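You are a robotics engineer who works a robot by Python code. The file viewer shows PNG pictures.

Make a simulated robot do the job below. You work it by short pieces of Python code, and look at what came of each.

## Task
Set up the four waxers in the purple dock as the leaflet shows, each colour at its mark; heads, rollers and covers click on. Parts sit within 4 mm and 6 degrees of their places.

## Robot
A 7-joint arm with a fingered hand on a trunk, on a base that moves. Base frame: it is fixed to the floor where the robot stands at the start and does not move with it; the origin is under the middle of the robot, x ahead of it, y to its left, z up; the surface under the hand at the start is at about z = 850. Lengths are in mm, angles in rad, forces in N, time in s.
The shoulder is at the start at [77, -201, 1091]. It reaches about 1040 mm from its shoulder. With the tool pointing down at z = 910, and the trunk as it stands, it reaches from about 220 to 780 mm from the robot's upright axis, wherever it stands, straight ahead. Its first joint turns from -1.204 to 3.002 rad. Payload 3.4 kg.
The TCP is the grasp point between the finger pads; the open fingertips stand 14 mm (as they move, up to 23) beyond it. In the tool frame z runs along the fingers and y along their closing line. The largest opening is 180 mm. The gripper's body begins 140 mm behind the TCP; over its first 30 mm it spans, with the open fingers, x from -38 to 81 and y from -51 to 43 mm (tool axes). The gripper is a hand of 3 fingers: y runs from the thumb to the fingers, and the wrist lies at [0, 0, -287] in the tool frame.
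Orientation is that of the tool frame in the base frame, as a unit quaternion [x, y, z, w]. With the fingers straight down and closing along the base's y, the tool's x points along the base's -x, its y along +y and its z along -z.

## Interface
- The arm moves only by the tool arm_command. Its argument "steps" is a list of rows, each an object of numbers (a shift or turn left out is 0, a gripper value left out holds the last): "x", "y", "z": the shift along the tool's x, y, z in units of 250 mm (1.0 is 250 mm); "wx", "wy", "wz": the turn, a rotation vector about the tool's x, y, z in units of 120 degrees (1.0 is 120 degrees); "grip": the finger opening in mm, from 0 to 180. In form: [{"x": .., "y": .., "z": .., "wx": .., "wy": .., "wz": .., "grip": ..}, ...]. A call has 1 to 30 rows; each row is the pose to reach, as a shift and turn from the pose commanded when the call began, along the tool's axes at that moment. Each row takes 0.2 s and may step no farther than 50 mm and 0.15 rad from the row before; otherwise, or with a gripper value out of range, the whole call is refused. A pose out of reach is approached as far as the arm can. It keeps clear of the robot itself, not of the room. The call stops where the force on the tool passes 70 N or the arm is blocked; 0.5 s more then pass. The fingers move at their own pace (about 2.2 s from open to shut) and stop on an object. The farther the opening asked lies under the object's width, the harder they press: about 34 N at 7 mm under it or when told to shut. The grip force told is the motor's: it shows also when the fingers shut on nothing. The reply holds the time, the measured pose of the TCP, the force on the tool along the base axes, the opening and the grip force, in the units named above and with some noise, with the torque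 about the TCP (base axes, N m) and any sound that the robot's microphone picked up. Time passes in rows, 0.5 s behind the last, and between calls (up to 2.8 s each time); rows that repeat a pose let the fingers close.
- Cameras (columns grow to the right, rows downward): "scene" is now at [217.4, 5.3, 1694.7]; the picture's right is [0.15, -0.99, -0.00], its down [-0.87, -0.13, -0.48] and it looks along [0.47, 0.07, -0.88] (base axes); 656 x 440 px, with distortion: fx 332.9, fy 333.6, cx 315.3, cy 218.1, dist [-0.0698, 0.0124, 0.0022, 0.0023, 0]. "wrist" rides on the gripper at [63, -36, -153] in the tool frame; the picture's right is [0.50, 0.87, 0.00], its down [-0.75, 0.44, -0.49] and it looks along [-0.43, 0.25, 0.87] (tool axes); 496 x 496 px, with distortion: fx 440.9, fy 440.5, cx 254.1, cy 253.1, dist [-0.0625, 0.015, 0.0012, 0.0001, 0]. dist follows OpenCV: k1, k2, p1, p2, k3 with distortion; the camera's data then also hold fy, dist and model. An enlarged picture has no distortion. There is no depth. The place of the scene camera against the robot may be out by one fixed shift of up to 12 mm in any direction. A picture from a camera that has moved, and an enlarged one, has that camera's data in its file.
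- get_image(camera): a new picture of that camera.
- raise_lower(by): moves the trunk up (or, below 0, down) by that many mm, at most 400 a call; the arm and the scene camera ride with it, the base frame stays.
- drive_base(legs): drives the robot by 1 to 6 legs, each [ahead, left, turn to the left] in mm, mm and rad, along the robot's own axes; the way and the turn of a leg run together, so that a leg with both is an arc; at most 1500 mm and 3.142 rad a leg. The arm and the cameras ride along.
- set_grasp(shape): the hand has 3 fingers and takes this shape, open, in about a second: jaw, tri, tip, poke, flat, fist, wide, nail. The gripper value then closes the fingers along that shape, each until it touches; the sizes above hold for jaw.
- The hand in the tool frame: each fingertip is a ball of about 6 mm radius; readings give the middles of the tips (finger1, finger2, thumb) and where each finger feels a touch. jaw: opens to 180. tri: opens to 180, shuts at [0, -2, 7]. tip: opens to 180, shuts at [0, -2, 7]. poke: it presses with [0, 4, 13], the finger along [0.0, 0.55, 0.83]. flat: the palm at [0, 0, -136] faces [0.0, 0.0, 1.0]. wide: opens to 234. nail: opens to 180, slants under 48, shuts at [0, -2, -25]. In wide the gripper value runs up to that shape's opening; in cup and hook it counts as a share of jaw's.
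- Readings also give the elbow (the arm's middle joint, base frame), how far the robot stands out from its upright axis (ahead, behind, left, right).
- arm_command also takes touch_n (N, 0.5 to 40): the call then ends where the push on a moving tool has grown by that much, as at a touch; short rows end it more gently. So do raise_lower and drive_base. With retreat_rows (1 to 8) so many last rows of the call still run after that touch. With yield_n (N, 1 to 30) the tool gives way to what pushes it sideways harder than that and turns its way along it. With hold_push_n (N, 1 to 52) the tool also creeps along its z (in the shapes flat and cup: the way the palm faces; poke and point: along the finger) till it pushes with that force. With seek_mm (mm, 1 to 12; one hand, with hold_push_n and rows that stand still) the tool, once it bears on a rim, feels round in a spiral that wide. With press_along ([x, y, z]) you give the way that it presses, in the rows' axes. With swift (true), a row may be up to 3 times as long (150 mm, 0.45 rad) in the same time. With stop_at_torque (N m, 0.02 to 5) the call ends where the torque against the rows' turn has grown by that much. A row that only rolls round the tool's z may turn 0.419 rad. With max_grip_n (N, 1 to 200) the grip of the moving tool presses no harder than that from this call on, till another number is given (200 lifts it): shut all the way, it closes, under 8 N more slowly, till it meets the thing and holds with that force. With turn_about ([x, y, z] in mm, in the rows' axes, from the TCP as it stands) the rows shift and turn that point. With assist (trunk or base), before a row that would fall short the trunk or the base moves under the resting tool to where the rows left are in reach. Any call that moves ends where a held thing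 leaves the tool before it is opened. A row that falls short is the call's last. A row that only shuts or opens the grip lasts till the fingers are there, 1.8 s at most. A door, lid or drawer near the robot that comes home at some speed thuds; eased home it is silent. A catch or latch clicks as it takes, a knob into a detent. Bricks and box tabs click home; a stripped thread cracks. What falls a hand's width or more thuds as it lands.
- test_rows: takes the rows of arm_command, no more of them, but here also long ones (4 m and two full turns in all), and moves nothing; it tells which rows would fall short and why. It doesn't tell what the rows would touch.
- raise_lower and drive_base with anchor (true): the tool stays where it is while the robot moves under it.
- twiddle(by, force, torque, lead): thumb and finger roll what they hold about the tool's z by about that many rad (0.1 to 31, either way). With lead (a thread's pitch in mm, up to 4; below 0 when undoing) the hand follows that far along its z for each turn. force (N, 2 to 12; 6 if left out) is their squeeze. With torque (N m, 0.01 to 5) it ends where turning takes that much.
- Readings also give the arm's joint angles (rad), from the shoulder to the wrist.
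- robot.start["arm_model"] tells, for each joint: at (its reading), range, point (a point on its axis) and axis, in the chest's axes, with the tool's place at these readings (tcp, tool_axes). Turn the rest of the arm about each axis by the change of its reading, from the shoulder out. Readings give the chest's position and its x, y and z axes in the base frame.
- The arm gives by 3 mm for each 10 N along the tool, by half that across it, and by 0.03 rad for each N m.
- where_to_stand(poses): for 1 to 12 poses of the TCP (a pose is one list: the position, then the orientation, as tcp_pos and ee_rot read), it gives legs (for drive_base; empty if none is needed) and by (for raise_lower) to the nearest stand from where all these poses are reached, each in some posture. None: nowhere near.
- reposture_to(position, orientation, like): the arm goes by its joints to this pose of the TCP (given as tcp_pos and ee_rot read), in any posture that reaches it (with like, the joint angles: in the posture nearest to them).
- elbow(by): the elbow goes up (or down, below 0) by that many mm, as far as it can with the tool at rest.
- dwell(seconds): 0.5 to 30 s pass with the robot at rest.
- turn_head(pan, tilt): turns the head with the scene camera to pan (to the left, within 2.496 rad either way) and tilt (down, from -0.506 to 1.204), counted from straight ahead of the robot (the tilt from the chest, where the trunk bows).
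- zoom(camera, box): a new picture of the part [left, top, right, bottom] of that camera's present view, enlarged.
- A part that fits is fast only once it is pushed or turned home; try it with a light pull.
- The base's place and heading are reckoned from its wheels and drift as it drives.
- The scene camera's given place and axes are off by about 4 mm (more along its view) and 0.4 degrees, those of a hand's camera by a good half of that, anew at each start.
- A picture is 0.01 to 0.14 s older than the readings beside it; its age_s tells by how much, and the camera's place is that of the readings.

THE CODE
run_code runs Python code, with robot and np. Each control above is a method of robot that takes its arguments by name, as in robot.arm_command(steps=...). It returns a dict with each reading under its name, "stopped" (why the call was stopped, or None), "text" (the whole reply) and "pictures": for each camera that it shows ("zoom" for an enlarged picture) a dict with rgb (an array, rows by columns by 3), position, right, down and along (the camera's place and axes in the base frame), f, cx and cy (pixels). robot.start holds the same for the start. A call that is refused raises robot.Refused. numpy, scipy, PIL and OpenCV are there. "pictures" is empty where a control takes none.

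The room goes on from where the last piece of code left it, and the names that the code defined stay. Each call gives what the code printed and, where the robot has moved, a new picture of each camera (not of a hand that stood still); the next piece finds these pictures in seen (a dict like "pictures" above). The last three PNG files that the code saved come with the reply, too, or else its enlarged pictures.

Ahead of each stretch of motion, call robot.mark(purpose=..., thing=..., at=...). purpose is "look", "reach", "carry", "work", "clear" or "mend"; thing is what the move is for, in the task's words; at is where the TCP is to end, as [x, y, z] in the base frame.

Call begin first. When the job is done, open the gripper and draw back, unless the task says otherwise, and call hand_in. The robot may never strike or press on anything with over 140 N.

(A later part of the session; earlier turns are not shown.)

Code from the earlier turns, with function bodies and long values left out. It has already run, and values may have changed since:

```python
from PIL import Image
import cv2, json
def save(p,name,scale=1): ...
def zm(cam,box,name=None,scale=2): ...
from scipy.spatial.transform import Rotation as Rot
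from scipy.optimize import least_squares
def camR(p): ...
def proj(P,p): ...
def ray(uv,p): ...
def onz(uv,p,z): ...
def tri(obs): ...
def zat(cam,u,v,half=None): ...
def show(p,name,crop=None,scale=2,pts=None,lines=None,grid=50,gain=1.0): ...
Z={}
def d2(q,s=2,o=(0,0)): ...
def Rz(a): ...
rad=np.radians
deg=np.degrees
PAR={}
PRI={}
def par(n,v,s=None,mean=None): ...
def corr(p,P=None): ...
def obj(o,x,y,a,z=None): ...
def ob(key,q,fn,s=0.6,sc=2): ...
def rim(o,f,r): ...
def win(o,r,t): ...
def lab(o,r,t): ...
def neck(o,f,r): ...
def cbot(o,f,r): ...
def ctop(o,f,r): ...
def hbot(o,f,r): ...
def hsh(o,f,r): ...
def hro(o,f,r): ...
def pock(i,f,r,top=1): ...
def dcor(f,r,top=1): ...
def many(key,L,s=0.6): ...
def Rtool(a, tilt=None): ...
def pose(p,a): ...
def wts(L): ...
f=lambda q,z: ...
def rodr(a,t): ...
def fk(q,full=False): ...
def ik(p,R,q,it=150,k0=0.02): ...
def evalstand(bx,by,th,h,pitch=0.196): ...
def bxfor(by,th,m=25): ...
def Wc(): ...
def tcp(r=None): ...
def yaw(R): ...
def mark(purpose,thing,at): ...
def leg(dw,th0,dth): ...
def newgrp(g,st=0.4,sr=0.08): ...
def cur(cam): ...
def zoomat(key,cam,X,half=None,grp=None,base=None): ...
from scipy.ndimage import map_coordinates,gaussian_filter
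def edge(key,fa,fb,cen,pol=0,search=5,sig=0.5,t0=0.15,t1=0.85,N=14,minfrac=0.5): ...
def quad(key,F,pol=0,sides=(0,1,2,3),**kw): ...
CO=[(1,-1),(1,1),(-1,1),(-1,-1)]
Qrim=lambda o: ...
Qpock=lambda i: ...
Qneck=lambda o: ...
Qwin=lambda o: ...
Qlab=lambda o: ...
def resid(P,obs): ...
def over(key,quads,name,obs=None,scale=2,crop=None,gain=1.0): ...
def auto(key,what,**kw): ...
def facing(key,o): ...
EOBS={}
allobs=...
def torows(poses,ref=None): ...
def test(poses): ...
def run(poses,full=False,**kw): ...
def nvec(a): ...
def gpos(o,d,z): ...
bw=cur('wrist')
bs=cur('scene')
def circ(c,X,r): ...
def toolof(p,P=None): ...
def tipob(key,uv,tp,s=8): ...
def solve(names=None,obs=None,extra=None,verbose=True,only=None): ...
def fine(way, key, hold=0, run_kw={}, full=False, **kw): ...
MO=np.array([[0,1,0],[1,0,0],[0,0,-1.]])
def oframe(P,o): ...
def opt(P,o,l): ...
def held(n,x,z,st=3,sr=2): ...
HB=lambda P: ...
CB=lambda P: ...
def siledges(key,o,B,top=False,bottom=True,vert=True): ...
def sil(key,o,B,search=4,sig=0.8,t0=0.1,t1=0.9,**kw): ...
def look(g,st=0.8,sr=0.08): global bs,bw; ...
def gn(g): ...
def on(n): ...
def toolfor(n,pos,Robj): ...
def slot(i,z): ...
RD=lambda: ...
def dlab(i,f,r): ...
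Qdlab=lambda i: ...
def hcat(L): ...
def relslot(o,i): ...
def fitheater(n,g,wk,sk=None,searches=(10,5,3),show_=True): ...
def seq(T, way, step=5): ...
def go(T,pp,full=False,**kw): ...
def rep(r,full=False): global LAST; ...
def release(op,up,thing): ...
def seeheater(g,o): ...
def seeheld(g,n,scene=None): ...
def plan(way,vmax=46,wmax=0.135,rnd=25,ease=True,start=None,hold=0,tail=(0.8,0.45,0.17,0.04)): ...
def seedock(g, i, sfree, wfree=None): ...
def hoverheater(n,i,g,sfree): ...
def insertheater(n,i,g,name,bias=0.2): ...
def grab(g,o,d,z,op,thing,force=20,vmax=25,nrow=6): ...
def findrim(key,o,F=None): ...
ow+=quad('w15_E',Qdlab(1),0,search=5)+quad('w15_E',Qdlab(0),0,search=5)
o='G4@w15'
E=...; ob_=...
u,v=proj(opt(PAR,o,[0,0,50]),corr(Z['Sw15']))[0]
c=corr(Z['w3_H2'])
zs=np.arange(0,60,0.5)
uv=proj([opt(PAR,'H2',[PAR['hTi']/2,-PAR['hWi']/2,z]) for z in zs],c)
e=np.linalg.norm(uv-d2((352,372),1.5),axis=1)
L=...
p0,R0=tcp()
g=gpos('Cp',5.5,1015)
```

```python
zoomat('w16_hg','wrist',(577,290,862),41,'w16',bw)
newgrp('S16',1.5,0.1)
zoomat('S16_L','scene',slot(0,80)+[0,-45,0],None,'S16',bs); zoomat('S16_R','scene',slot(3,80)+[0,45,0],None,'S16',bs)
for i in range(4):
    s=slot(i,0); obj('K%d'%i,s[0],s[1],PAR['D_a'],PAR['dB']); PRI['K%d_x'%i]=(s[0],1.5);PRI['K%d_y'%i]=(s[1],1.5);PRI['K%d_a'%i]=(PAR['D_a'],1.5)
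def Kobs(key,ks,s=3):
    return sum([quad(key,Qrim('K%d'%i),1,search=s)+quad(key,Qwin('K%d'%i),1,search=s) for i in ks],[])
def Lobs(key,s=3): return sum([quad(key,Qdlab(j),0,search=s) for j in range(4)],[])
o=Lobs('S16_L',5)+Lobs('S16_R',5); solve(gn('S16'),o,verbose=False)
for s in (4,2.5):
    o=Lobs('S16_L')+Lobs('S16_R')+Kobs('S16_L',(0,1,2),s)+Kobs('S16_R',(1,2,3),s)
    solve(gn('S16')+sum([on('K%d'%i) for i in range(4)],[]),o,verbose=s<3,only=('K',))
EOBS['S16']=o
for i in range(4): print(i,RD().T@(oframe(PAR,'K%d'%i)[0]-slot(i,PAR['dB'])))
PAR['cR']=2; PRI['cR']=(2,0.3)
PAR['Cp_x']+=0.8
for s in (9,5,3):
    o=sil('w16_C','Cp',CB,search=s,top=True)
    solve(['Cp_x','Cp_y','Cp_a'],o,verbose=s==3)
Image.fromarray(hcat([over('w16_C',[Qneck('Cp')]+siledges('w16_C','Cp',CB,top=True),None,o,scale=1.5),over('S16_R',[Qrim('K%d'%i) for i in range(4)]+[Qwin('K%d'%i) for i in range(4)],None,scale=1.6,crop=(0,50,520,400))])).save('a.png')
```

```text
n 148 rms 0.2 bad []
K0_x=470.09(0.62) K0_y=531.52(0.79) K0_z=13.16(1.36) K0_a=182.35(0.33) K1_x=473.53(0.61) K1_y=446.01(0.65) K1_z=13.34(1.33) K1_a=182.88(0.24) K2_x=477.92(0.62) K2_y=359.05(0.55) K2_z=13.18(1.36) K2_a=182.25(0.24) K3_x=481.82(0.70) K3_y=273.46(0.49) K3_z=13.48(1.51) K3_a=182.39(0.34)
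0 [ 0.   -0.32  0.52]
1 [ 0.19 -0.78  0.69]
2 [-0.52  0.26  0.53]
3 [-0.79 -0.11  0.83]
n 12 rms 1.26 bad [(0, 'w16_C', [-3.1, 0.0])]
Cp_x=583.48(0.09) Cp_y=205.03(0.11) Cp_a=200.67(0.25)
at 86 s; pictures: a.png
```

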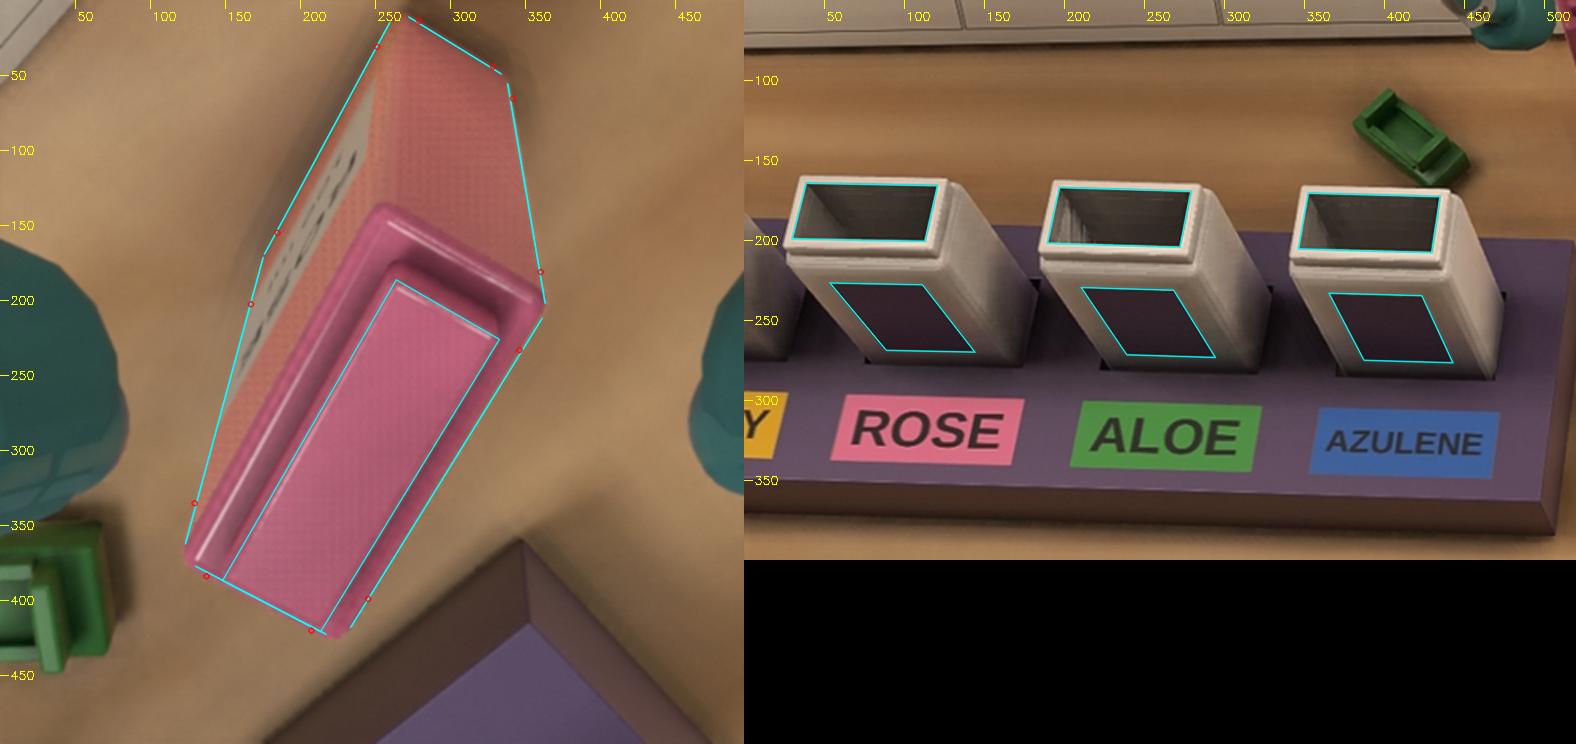

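```python
keep=(PAR['Cp_x'],PAR['Cp_y'],PAR['Cp_a'])
obj('Cq',582.41,204.56,200.8); obj('Cp',*keep)
par('nR',1.0,0.4)
NB=lambda P:(np.array([-P['cTn']/2,-P['cWn']/2,P['cH']-3]),np.array([P['cTn']/2,P['cWn']/2,P['cHt']]),P['nR'])
for it in range(2):
    oo=sil('w16_C','Cp',CB,search=3,top=True)+sil('w16_C','Cp',NB,search=3,top=True,bottom=False,vert=False)
    for k,o in [('w_rose','Cq'),('w2_rose','Cq'),('s_rose','Cq'),('S2_rose','Cq'),('w_honey','Cy'),('w2_honey','Cy')]:
        oo+=sil(k,o,CB,search=4,top=True)+sil(k,o,NB,search=3,top=True,bottom=False,vert=False)+quad(k,Qlab(o),0,search=3)
    solve(['cW','cT','cH','cR','cHt','cWn','cTn','cz0','cz1','clw']+on('Cp')+on('Cq')+on('Cy')+['gw16_tz'],oo,verbose=it==1)
r=grab('w16','Cp',5.5,965.5,52,'pink ROSE cartridge',force=10)
look('w17'); held('G5',-5,-113); zoomat('w17_G','wrist',opt(PAR,'G5@w17',[0,0,85]),100,'w17',bw)
newgrp('S17',1.5,0.1); zoomat('S17','scene',opt(PAR,'G5@w17',[0,0,80]),None,'S17',bs)
Image.fromarray(hcat([over('w17_G',[Qneck('G5@w17')]+siledges('w17_G','G5@w17',CB,top=True),None,scale=1.5),over('S17',[Qlab('Cq'),Qneck('Cq')],None,scale=2.5,crop=(200,80,460,380))])).save('a.png')
```

```text
n 152 rms 0.73 bad [(22, 'w_rose', [3.5, 0.0]), (44, 'w2_rose', [3.2, 0.0]), (66, 's_rose', [3.6, 0.0])]
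cW=43.34(0.11) cT=19.57(0.13) cH=118.61(0.27) cR=1.29(0.22) cHt=125.24(0.17) cWn=35.47(0.17) cTn=12.06(0.23) cz0=34.86(0.16) cz1=85.02(0.14) clw=36.16(0.07) Cp_x=583.43(0.14) Cp_y=205.20(0.13) Cp_a=200.86(0.20) Cq_x=582.23(0.06) Cq_y=204.39(0.07) Cq_a=200.93(0.13) Cy_x=839.69(0.13) Cy_y=-116.57(0.04) Cy_a=169.99(0.19) gw16_tz=1.73(0.52)
t 87.2 p [578.1 203.3 965.7] yaw 200.94 lean [ 0.25 -0.04] F [-0.2, 0.5, -0.2] T [-0.03, 0.03, 0.03] grip 51.8 0.0 stop  
   tips [[28.2, 16.2, 7.1], [-27.0, 15.7, 7.2], [-0.2, -31.4, 7.5]] q [ 1.39  1.26 -1.51  1.53 -1.64  1.45  0.95]
   err [-0.19  0.29  1.65]
t 89.5 p [577.9 202.9 964. ] yaw 200.94 lean [ 0.25 -0.04] F [-0.1, 0.7, -0.9] T [-0.02, -0.01, -0.02] grip 23.6 10.3 stop  {'mean force': [0.07, -0.14, 0.07], 'touch': [[11.3, 4.3, 4.7], [-9.5, 5.0, 5.9], [-0.2, -15.8, 6.7]]}
   tips [[11.1, 9.1, 4.8], [-10.5, 8.2, 5.4], [-0.1, -18.3, 7.1]] q [ 1.39  1.27 -1.51  1.53 -1.64  1.45  0.95]
cam-derived tcp [578.54 203.07 965.19] yaw 201.00 lean [ 0.31 -0.14] minus reading [0.64 0.17 1.19]
at 90 s; pictures: scene, wrist, a.png
```

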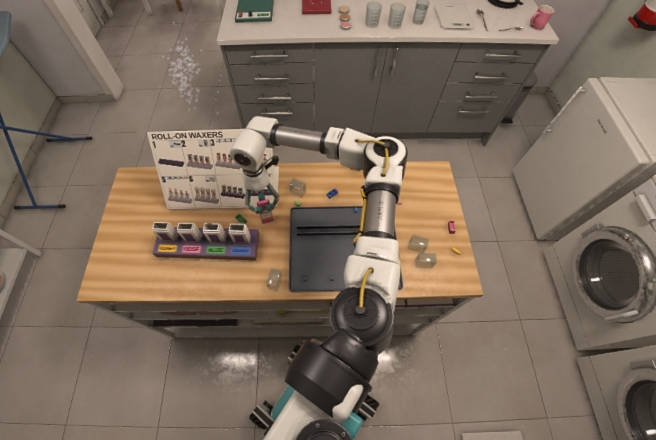

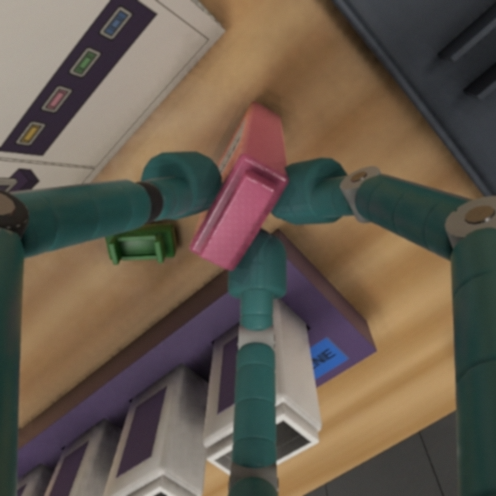

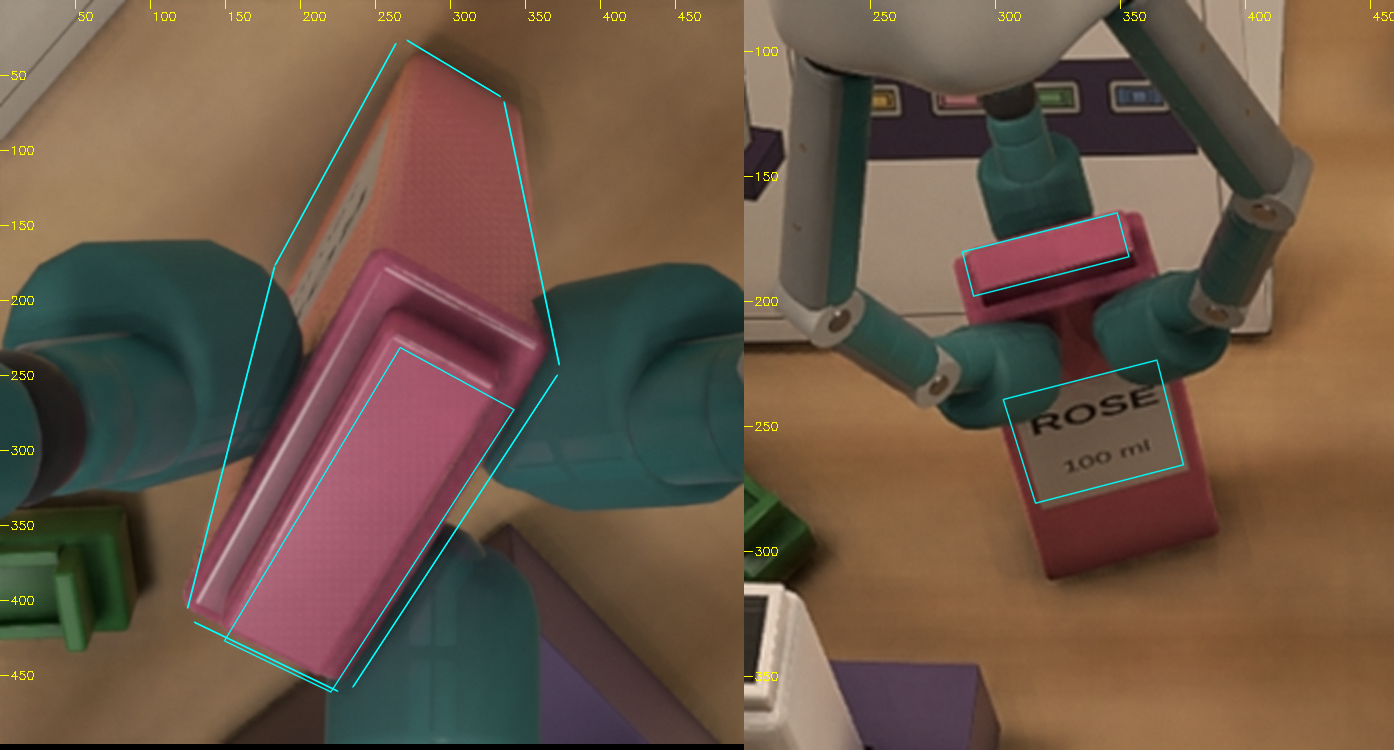

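```python
def tensor(key,sg):
    p=Z[key]
    if ('T',sg) not in p:
        im=np.log(np.asarray(p['rgb']).astype(float)+25)
        im=im-0.6*im.mean(2,keepdims=True)
        gx=gaussian_filter(im,(1,1,0),order=(0,1,0)); gy=gaussian_filter(im,(1,1,0),order=(1,0,0))
        m=np.sqrt((gx**2+gy**2).sum(2)); w=np.minimum(m,0.025)/(m**2+1e-9)
        p[('T',sg)]=[gaussian_filter((a*b).sum(2)*w,sg) for a,b in ((gx,gx),(gx,gy),(gy,gy))]
    return p[('T',sg)]
def setpose(o,p,R):
    if '@' in o:
        n,key=o.split('@'); pt,Rt=toolof(Z[key]); Rt=Rt@MO; p=Rt.T@(p-pt); R=Rt.T@R
        PAR.update({n+'_x':p[0],n+'_y':p[1],n+'_z':p[2]})
    else:
        n=o; PAR.update({n+'_x':p[0],n+'_y':p[1]})
        if n+'_z' in PAR: PAR[n+'_z']=p[2]-PAR['zt']
    z=R[:,2]; ax=np.cross([0,0,1],z); rv=ax/max(np.linalg.norm(ax),1e-12)*np.arccos(np.clip(z[2],-1,1))
    Rr=Rot.from_rotvec(rv).as_matrix().T@R; a=deg(np.arctan2(Rr[1,0],Rr[0,0])); PAR[n+'_a']+=(a-PAR[n+'_a']+180)%360-180
    if n+'_rx' in PAR: PAR[n+'_rx'],PAR[n+'_ry']=deg(rv[:2])
def coarse(o,E,sd,piv=(0,0,0),seed=0):
    # E: {key:[(fa,fb),..]}; sd: spread of x,y,z (mm), rx,ry,rz (deg) about piv, in the object's axes
    rng=np.random.default_rng(seed); p,R=oframe(PAR,o); sd=np.array(sd,float); piv=np.array(piv,float); D=[]
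    for k,L in E.items():
        c=corr(Z[k]); X=[];Nn=[]
        for a,b in L:
            A,B=a(PAR),b(PAR); uv=proj([A,B],c); d=uv[1]-uv[0]; l=np.linalg.norm(d)
            if l<5: continue
            m=int(np.clip(l/10,4,16))
            for t in np.linspace(0.05,0.95,m): X.append(R.T@(A+t*(B-A)-p)-piv); Nn.append([-d[1]/l,d[0]/l])
        D.append((k,c,np.array(X),np.array(Nn)))
    def score(V,sg):
        Rs=Rot.from_rotvec(rad(V[:,3:])).as_matrix(); s=np.zeros(len(V)); tot=0
        for k,c,X,Nn in D:
            W=(np.einsum('vij,nj->vni',Rs,X)+piv+V[:,None,:3])@R.T+p
            uv=proj(W.reshape(-1,3),c); T=[map_coordinates(t,[uv[:,1],uv[:,0]],order=1).reshape(len(V),-1) for t in tensor(k,sg)]
            s+=(T[0]*Nn[:,0]**2+2*T[1]*Nn[:,0]*Nn[:,1]+T[2]*Nn[:,1]**2).sum(1); tot+=len(X)
        return s/tot/0.025-0.004*((V/np.maximum(sd,1e-9))**2).sum(1)
    V=rng.normal(size=(4000,6))*sd; 
    for sg,f in ((3,0.4),(3,0.25),(2,0.15),(1,0.08),(1,0.04),(0.7,0.02)):
        s=score(V,sg); top=V[np.argsort(-s)[:30]]
        V=np.r_[top,np.repeat(top,50,0)+rng.normal(size=(1500,6))*sd*f]
    s=score(V,0.7); v=V[s.argmax()]; Rv=Rot.from_rotvec(rad(v[3:])).as_matrix()
    setpose(o,p+R@(piv+v[:3]-Rv@piv),R@Rv); return round(float(s.max()),2)
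def qe(F,sides=(0,1,2,3)): return [(F[i],F[(i+1)%4]) for i in sides]
def fitedges(o,E,searches=(3,2.5),names=None,sig=0.7,extra=[],prior=2.0,verbose=True):
    n=o.split('@')[0]; names=on(n) if names is None else names
    for s in searches:
        cen=lambda P:opt(P,o,[0,0,0.123])
        ob_=sum([edge(k,a,b,cen,0,search=s,sig=sig,t0=0.1,t1=0.9,minfrac=0.45) for k,L in E.items() for a,b in L],[])
        for k in names:
            if k.startswith(n+'_'): PRI[k]=(PAR[k],prior)
        solve(names,ob_+extra,verbose=verbose and s==searches[-1],only=(n+'_',))
    return ob_
def cartE(key,o):
    E=siledges(key,o,CB,top=True)
    if key[0]=='S': E+=qe(Qlab(o))
    else:
        p,R=oframe(PAR,o); cam=R.T@(corr(Z[key])['position']-p)
        if cam[0]<-20: E+=qe([lambda P,r=r,t=t:opt(P,o,[-P['cT']/2,r*P['clw']/2,P['cz1'] if t else P['cz0']]) for r,t in((-1,0),(1,0),(1,1),(-1,1))],(0,2))
    return E
def views(E,ob_,o,piv,name='a.png',ws=1.2,ss=2.7,half=110,more={}):
    L=[]
    for k in E:
        if k[0]=='S':
            u,v=proj(opt(PAR,o,piv),corr(Z[k]))[0]; L.append(over(k,E[k]+more.get(k,[]),None,ob_,scale=ss,crop=(u-half,v-half,u+half,v+half)))
        else: L.append(over(k,E[k]+more.get(k,[]),None,ob_,scale=ws))
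    Image.fromarray(hcat(L)).save(name)
def fitcart(n,g,wk,sk=None,more={}):
    o=n+'@'+g; mk=lambda:{k:cartE(k,o) for k in (wk,sk) if k}
    print('score',coarse(o,mk(),[1.2,1.2,0.8,1,1.5,1.5],(0,0,110))); E=mk(); ob_=fitedges(o,E); views(E,ob_,o,[0,0,50],more=more); return ob_
PAR.update(G5_x=-2,G5_ry=-2,G5_z=-112)
o=fitcart('G5','w17','w17_G')
```

```text
score 0.85
n 14 rms 0.73 bad []
G5_x=-1.93(0.11) G5_y=-0.07(0.13) G5_z=-111.39(0.59) G5_a=0.70(0.22) G5_rx=-0.94(0.15) G5_ry=-2.48(0.09)
at 90 s; pictures: a.png
```

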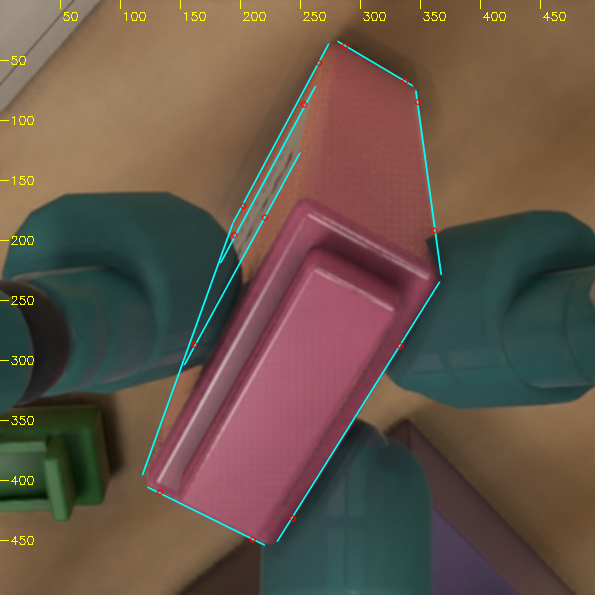

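```python
def Kp(i,z): return opt(PAR,'K%d'%i,[0,0,z])
def KR(i): return oframe(PAR,'K%d'%i)[1]
def regdock(g,i,open_=(0,1,2,3)):
    # wrist and scene views registered on the dock's marks and the heaters
    newgrp('S'+g,1.5,0.1)
    zoomat(g+'_D','wrist',Kp(i,100)+RD()@[5,15,0],100,g,bw); zoomat('S'+g,'scene',Kp(i,125)+[0,-20 if i<2 else 20,0],None,'S'+g,bs)
    for s in (7,3):
        os_=Lobs('S'+g,min(s,5))+sum([quad('S'+g,Qwin('K%d'%j),1,search=min(s,4)) for j in range(4)],[])
        ow=sum([quad(g+'_D',Qdlab(j),0,search=s) for j in range(4)],[])
        solve(gn(g)+gn('S'+g),ow+os_,verbose=s<5,only=('g%s_t'%g,))
    return ow,os_
p0,R0=tcp(); ph,Rh=toolfor('G5',Kp(1,110+14),KR(1))
mark('carry','pink cartridge into the heater at the ROSE mark',ph-[0,0,115])
r=run(plan([(p0+[0,0,110],None),(p0+[-12,25,156],None),(ph+[12,-30,18],Rh),(ph,Rh)],rnd=35))
look('w18'); ow,os_=regdock('w18',1)
zoomat('w18_G','wrist',opt(PAR,'G5@w18',[0,0,80]),105,'w18',bw)
o=fitcart('G5','w18','w18_G','Sw18',more={'Sw18':[Qrim('K1')],'w18_G':[Qrim('K1')]})
over('w18_D',[Qrim('K1'),Qrim('K2')]+[Qdlab(j) for j in range(4)],'b.png',ow,scale=1.6)
```

```text
t 92.4 p [ 466.1  448.3 1101.7] yaw 182.45 lean [ 2.45 -0.92] F [-1.1, -0.7, -0.7] T [0.01, 0.02, 0.0] grip 23.0 10.6 stop  {'touch': [[12.8, 3.5, 5.9], [-9.9, 3.5, 6.1], [0.3, -16.7, 7.2]]}
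   tips [[12.5, 6.6, 5.5], [-10.0, 7.0, 6.1], [-0.7, -20.4, 7.0]] q [ 1.62  0.62 -1.45  1.1  -1.66  1.73  1.49]
   err [-0.61  0.79  1.14] [-0.09  0.07  0.24]
cam-derived tcp [ 466.65  446.84 1101.64] yaw 182.43 lean [ 2.51 -0.96] minus reading [ 0.55 -1.46 -0.06]
n 74 rms 0.73 bad [(6, 'w18_D', [-6.8, 0.0]), (7, 'w18_D', [-3.3, 0.0])]
gw18_tx=-0.46(0.47) gw18_ty=1.00(0.47) gw18_tz=-6.27(1.26)
score 0.72
n 28 rms 1.58 bad [(15, 'Sw18', [3.5, 0.0]), (17, 'Sw18', [3.9, 0.0]), (23, 'Sw18', [3.9, 0.0]), (26, 'Sw18', [-3.6, 0.0])]
G5_x=-2.55(0.11) G5_y=-2.82(0.15) G5_z=-109.35(0.36) G5_a=1.51(0.23) G5_rx=-3.05(0.14) G5_ry=-3.20(0.08)
at 92 s; pictures: scene, wrist, a.png, b.png
```

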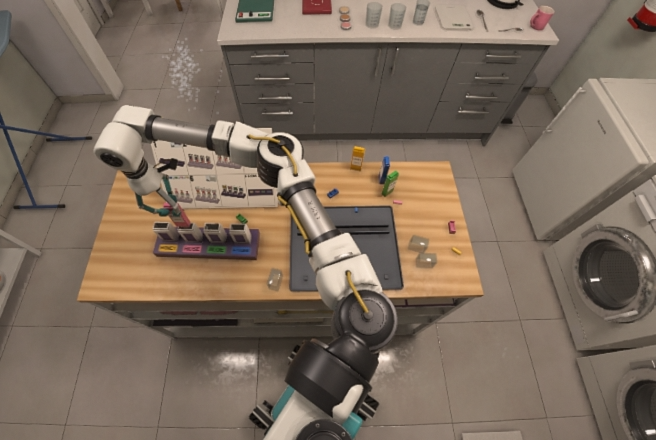

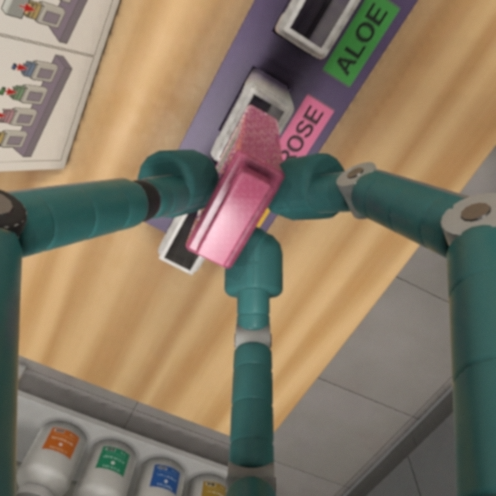

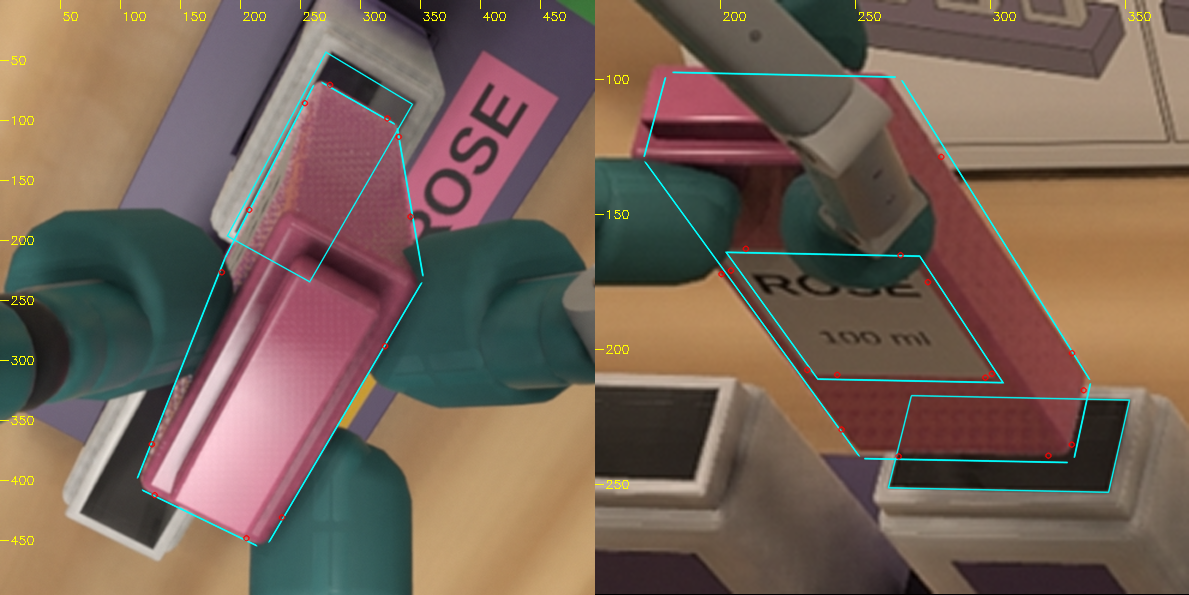

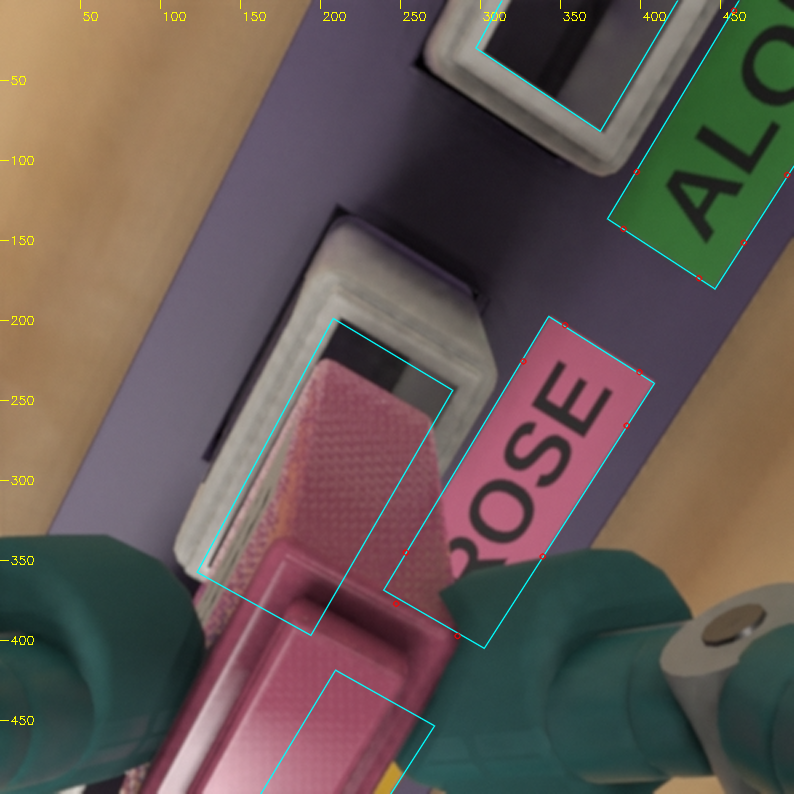

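```python
def solve(names=None,obs=None,extra=None,verbose=True,only=None):
    obs=allobs() if obs is None else obs
    names=list(PAR) if names is None else list(dict.fromkeys(names))
    def f(x):
        P=dict(PAR); P.update(zip(names,x)); r=resid(P,obs).ravel()
        r=[np.sign(r)*np.sqrt(4*np.log1p(r*r/4)),[(P[n]-PRI[n][0])/PRI[n][1] for n in names if n in PRI]]
        if extra: r.append(extra(P))
        return np.concatenate(r)
    def jac(x):
        f0=f(x); return np.stack([(f(x+1e-3*e)-f0)/1e-3 for e in np.eye(len(x))],1)
    s=least_squares(f,np.array([PAR[n] for n in names]),jac=jac,x_scale='jac',max_nfev=25,ftol=1e-5)
    PAR.update(zip(names,map(float,s.x)))
    sd=np.sqrt(np.diag(np.linalg.inv(s.jac.T@s.jac+1e-6*np.eye(len(names)))))
    r=resid(PAR,obs)
    if verbose:
        print('n',len(obs),'rms',np.sqrt((r**2).sum(1).mean()).round(2),'bad',[(i,obs[i][0],round(float(np.abs(r[i]).max()),1)) for i in range(len(obs)) if np.abs(r[i]).max()>3][:10])
        print(' '.join('%s=%.2f(%.2f)'%(n,PAR[n],e) for n,e in zip(names,sd) if only is None or n.startswith(only)))
def tealmask(key):
    p=Z[key]
    if 'teal' not in p:
        im=gaussian_filter(np.asarray(p['rgb']).astype(float),(1,1,0))+3; r_,g_,b_=im[...,0],im[...,1],im[...,2]
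        m=(g_>1.2*r_)&(b_>1.12*r_)&(b_<1.22*g_)&(b_>0.78*g_)
        m=cv2.morphologyEx(m.astype(np.uint8),cv2.MORPH_OPEN,np.ones((5,5),np.uint8))
        p['teal']=cv2.dilate(m,np.ones((9,9),np.uint8))>0
    return p['teal']
def boxhull(key,o,B,grow=3):
    lo,hi,_=B(PAR); X=[opt(PAR,o,[x,y,z]) for x in (lo[0],hi[0]) for y in (lo[1],hi[1]) for z in (lo[2],hi[2])]
    m=np.zeros(Z[key]['rgb'].shape[:2],np.uint8); cv2.fillConvexPoly(m,cv2.convexHull(np.clip(np.round(proj(X,corr(Z[key]))),-5000,5000).astype(np.int32)),1)
    return cv2.dilate(m,np.ones((2*grow+1,)*2,np.uint8))>0
_edge0=edge
def edge(key,fa,fb,cen,pol=0,search=5,sig=0.5,t0=0.15,t1=0.85,N=14,minfrac=0.5,mask=None):
    p=Z[key]; ts=np.linspace(t0,t1,60); A,B=fa(PAR),fb(PAR); uv=proj(A+ts[:,None]*(B-A),corr(p)); H,Wd=p['rgb'].shape[:2]
    ok=(uv[:,0]>4)&(uv[:,0]<Wd-5)&(uv[:,1]>4)&(uv[:,1]<H-5)
    if mask is not None:
        ii=np.clip(np.round(uv).astype(int),0,[Wd-1,H-1]); ok&=~mask[ii[:,1],ii[:,0]]
    if not ok.any(): return []
    d=np.diff(np.r_[0,ok.astype(int),0]); s,e=np.where(d==1)[0],np.where(d==-1)[0]; j=np.argmax(e-s)
    if np.linalg.norm(uv[e[j]-1]-uv[s[j]])<9: return []
    return _edge0(key,fa,fb,cen,pol,search,sig,ts[s[j]],ts[e[j]-1],N,minfrac)
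CFULL=lambda P:(np.array([-P['cT']/2,-P['cW']/2,0]),np.array([P['cT']/2,P['cW']/2,P['cHt']]),0)
HFULL=lambda P:(np.array([-P['hT']/2,-P['hW']/2,0]),np.array([P['hT']/2,P['hW']/2,P['hHt']]),0)
def staticobs(key,s,o=None,B=None,rims=(0,1,2,3)):
    m=tealmask(key).copy()
    if o: m|=boxhull(key,o,B,4)
    m2=m.copy()
    for j in range(4): m2|=boxhull(key,'K%d'%j,HFULL,2)
    ob_=sum([quad(key,Qdlab(j),0,search=s,mask=m2,t0=0.08,t1=0.92) for j in range(4)],[])
    ob_+=sum([quad(key,Qrim('K%d'%j),1,search=s,mask=m,t0=0.08,t1=0.92) for j in rims],[])
    if key[0]=='S': ob_+=sum([quad(key,Qwin('K%d'%j),1,search=s,mask=m) for j in range(4)],[])
    return ob_
def resetg(g):
    for n in gn(g): PAR[n]=0
def hovercart(n,i,g,rims,fresh=True):
    o=n+'@'+g; wk,dk,sk=g+'_G',g+'_D','S'+g
    if fresh:
        look(g); newgrp('S'+g,1.5,0.1)
        zoomat(dk,'wrist',Kp(i,100)+RD()@[5,15,0],100,g,bw); zoomat(sk,'scene',Kp(i,125)+[0,-20 if i<2 else 20,0],None,'S'+g,bs); zoomat(wk,'wrist',opt(PAR,o,[0,0,80]),105,g,bw)
    resetg(g); resetg('S'+g)
    print('score',coarse(o,{wk:cartE(wk,o)},[1.2,1.2,0.6,1.2,1.5,1.5],(0,0,110)))
    for s in (7,3):
        st=staticobs(dk,s,o,CFULL,rims)+staticobs(sk,min(s,4),o,CFULL,rims); solve(gn(g)+gn('S'+g),st,verbose=False)
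    mk=lambda:{k:cartE(k,o) for k in (wk,sk)}
    print('score',coarse(o,mk(),[0.6,0.6,0.6,0.7,0.7,0.8],(0,0,110))); E=mk()
    K='K%d'%i
    for k in on(K): PRI[k]=(PAR[k],0.4)
    ob_=fitedges(o,E,names=on(n)+gn(g)+gn('S'+g)+on(K),extra=st)
    p,R=oframe(PAR,o); print('g',[round(PAR[k],2) for k in gn(g)],'\nrel to rim: pos',KR(i).T@(p-Kp(i,PAR['hHt'])),'rot',deg(Rot.from_matrix(KR(i).T@R).as_rotvec()))
    views(E,ob_+st,o,[0,0,50],more={k:[Qrim(K)] for k in E})
hovercart('G5',1,'w18',(0,1,2,3),fresh=False)
```

```text
score 0.89
score 0.72
n 138 rms 0.51 bad []
G5_x=-2.10(0.11) G5_y=-3.24(0.12) G5_z=-113.99(0.39) G5_a=1.17(0.19) G5_rx=-2.03(0.10) G5_ry=-2.90(0.07)
g [1.09, 1.46, -0.7, -0.04, 0.09, 0.07] 
rel to rim: pos [-0.86 -3.48 11.43] rot [-0.94 -0.51  0.67]
at 92 s; pictures: a.png
```

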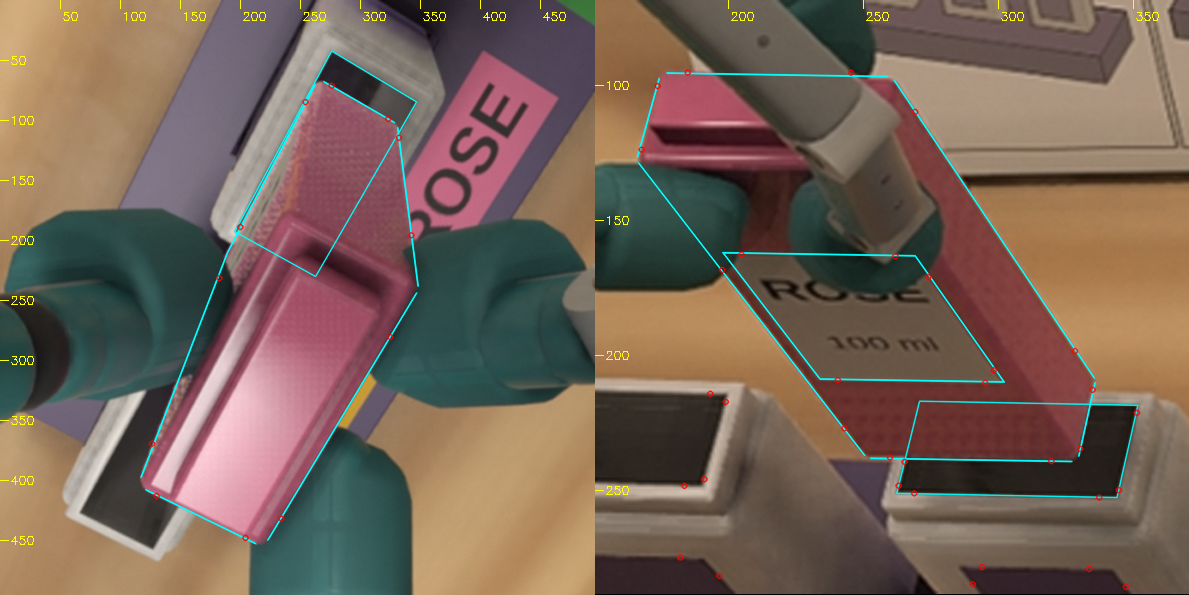

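```python
def insertcart(n,i,g,name):
    T=toolof(Z[g]); H=PAR['hHt']
    a,Ra=toolfor(n,Kp(i,H+6),KR(i)); m,_=toolfor(n,Kp(i,H-8),KR(i)); b,_=toolfor(n,Kp(i,2),KR(i))
    mark('carry',name,b+[0,0,6])
    z0=tcp()[0][2]; h=oframe(PAR,n+'@'+g)[0][2]-Kp(i,0)[2]
    r=go(T,seq(T,[(a,Ra,3),(m,Ra,3.5),(b,Ra,10)]),touch_n=4); d=h-(z0-tcp()[0][2]); print('bottom above heater base',d); return d
d=insertcart('G5',1,'w18','pink cartridge into the heater at the ROSE mark')
look('w19'); zoomat('S19','scene',Kp(1,110),None,None,bs); show(Z['S19'],'a.png',crop=(180,80,480,380),scale=2.5)
```

```text
t 94.4 p [ 464.8  447.9 1087.8] yaw 181.67 lean [ 3.1  -1.74] F [1.2, -0.1, 0.6] T [-0.01, 0.0, 0.04] grip 25.5 10.2 stop stopped in row 8: the force on the tool changed by as much as was asked; the commanded pose now lies on the ro {'touch': [[11.6, 2.8, 5.9], [-10.0, 4.0, 5.5], [-0.9, -17.4, 7.9]]}
   tips [[12.5, 6.6, 5.5], [-10.1, 8.8, 6.6], [-0.7, -20.4, 7.0]] q [ 1.6   0.61 -1.46  1.1  -1.67  1.72  1.51]
   err [  0.49   1.23 105.88]
bottom above heater base 107.81680490258623
cam-derived tcp [ 465.6   445.97 1088.32] yaw 181.52 lean [ 3.32 -1.88] minus reading [ 0.8  -1.93  0.52]
at 94 s; pictures: scene, wrist, a.png
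```

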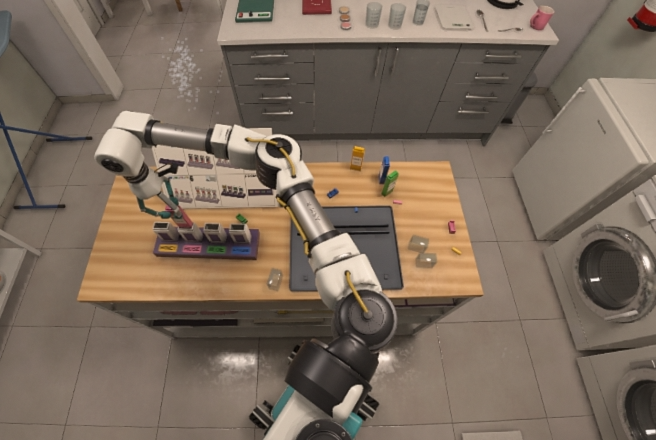

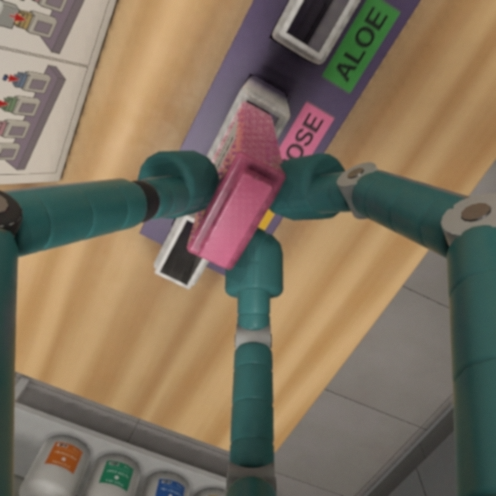

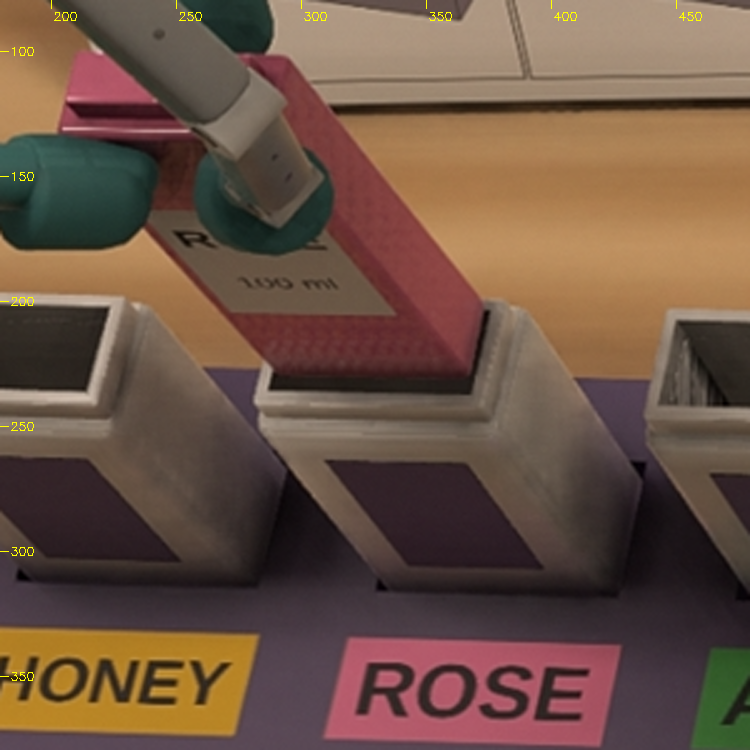

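```python
hovercart('G5',1,'w19',(0,1,2,3))
```

```text
cam-derived tcp [ 465.6   445.97 1088.32] yaw 181.52 lean [ 3.32 -1.88] minus reading [ 0.8  -1.93  0.52]
score 0.81
score 0.8
n 136 rms 0.73 bad [(18, 'Sw19', 3.3)]
G5_x=-6.36(0.10) G5_y=-2.94(0.12) G5_z=-113.14(0.38) G5_a=1.42(0.17) G5_rx=-1.94(0.10) G5_ry=-0.57(0.07)
g [0.5, 1.33, -1.03, -0.09, 0.12, 0.1] 
rel to rim: pos [-3.98 -0.21 -1.67] rot [ 0.18  2.58 -0.05]
at 94 s; pictures: a.png
```

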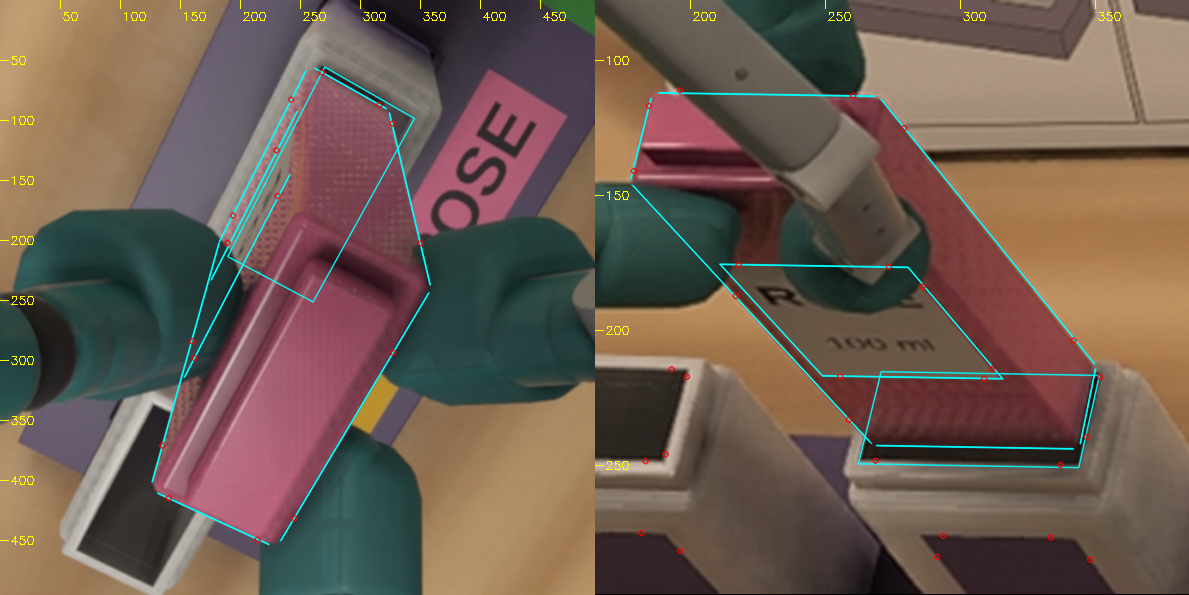

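```python
T=toolof(Z['w19']); 
a=T[0]+[0,0,4.5]; b=a+KR(1)@[2.0,0,0]
mark('mend','pink cartridge off the rim of the heater',b)
pp=seq(T,[(a,None,2.5),(b,None,1)]); r=go(T,pp+[pp[-1]]*2,max_grip_n=16)
PAR.update(G5_x=-4.5,G5_ry=-1.7)
hovercart('G5',1,'w20',(0,1,2,3))
```

```text
t 95.7 p [ 464.4  446.5 1091.7] yaw 181.59 lean [ 3.02 -1.82] F [-0.2, -0.2, -1.7] T [0.03, 0.02, 0.02] grip 25.1 16.0 stop  {'mean force': [0.3, 0.24, -0.9], 'touch': [[11.2, 3.5, 5.8], [-9.2, 2.8, 7.2], [-0.1, -17.7, 7.2]]}
   tips [[11.8, 7.1, 4.6], [-9.2, 7.3, 5.2], [-0.7, -20.4, 7.0]] q [ 1.61  0.61 -1.46  1.11 -1.67  1.73  1.51]
   err [ 1.6  -1.29 -0.6 ]
cam-derived tcp [ 464.7   445.4  1093.34] yaw 181.58 lean [ 3.24 -1.89] minus reading [ 0.3  -1.1   1.64]
score 0.82
score 0.8
n 134 rms 0.59 bad []
G5_x=-6.05(0.11) G5_y=-1.66(0.12) G5_z=-113.07(0.39) G5_a=1.25(0.17) G5_rx=-1.21(0.11) G5_ry=-0.95(0.07)
g [0.09, 1.2, -1.32, -0.07, 0.09, 0.08] 
rel to rim: pos [-3.04  1.8   3.44] rot [ 0.89  2.13 -0.12]
at 96 s; pictures: scene, wrist, a.png
```

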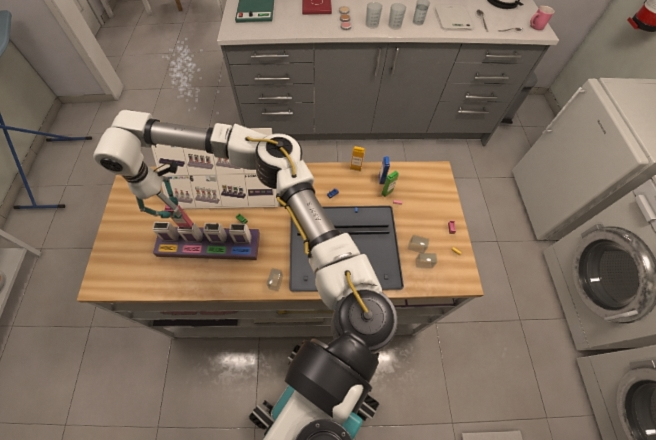

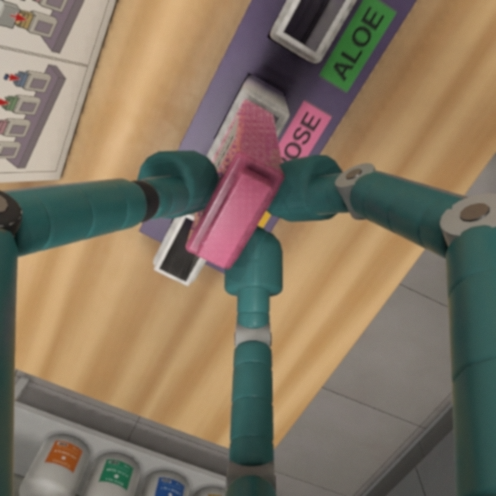

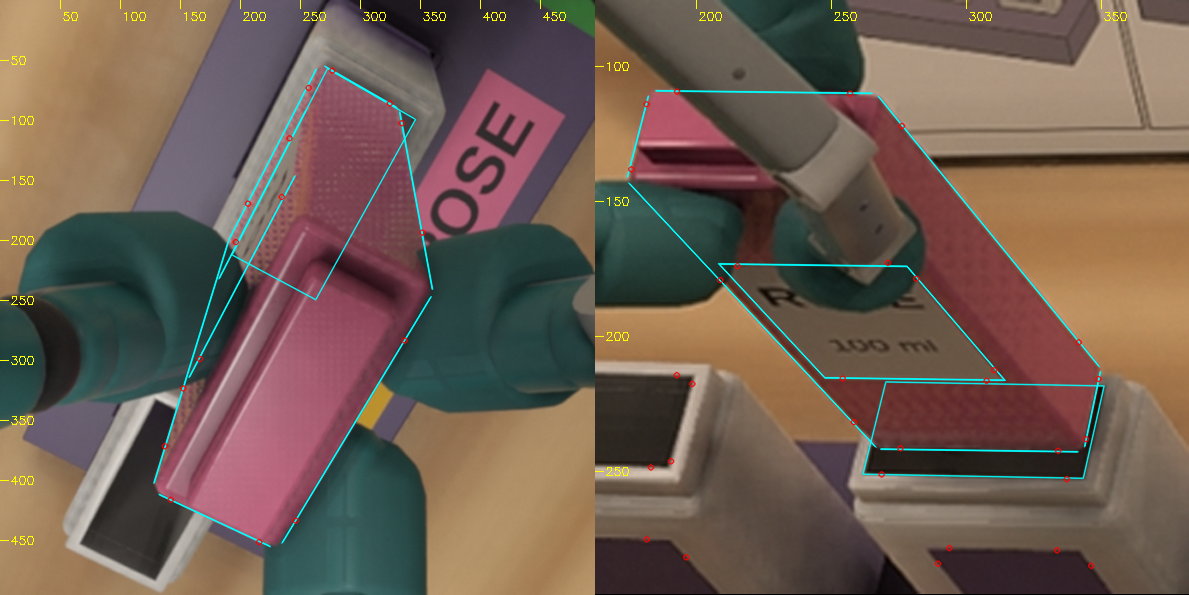

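```python
def align(n,i,g,h,purpose='carry',name='',off=(0,0)):
    T=toolof(Z[g]); a,Ra=toolfor(n,Kp(i,PAR['hHt']+h)+KR(i)@[off[0],off[1],0],KR(i))
    mark(purpose,name,a)
    rv=Rot.from_matrix(T[1].T@Ra).as_rotvec()
    pp=[(T[0]+(a-T[0])*s,T[1]@Rot.from_rotvec(rv*s).as_matrix()) for s in (0.35,0.75,0.95,1,1)]
    return go(T,pp)
r=align('G5',1,'w20',2.5,'mend','pink cartridge over the opening of the heater')
hovercart('G5',1,'w21',(0,1,2,3))
```

```text
t 96.8 p [ 464.   446.6 1093.1] yaw 181.63 lean [ 0.66 -0.96] F [0.5, 0.1, -1.1] T [0.0, -0.03, -0.03] grip 25.1 16.1 stop  {'touch': [[10.8, 2.8, 6.1], [-9.0, 3.6, 6.9], [0.0, -17.6, 6.5]]}
   tips [[11.8, 7.1, 4.6], [-9.2, 7.3, 5.2], [-0.7, -20.4, 7.0]] q [ 1.59  0.62 -1.44  1.1  -1.64  1.72  1.49]
   err [-1.54  0.    1.94]
cam-derived tcp [ 465.63  444.74 1091.73] yaw 181.56 lean [ 0.79 -1.1 ] minus reading [ 1.63 -1.86 -1.37]
score 0.8
score 0.79
n 128 rms 0.51 bad []
G5_x=-6.38(0.10) G5_y=-1.77(0.12) G5_z=-113.82(0.36) G5_a=0.91(0.18) G5_rx=-1.18(0.10) G5_ry=-0.67(0.08)
g [-0.11, 1.52, -0.47, -0.05, 0.06, 0.12] 
rel to rim: pos [0.61 0.29 1.67] rot [-0.01  0.03 -0.35]
at 97 s; pictures: scene, wrist, a.png
```

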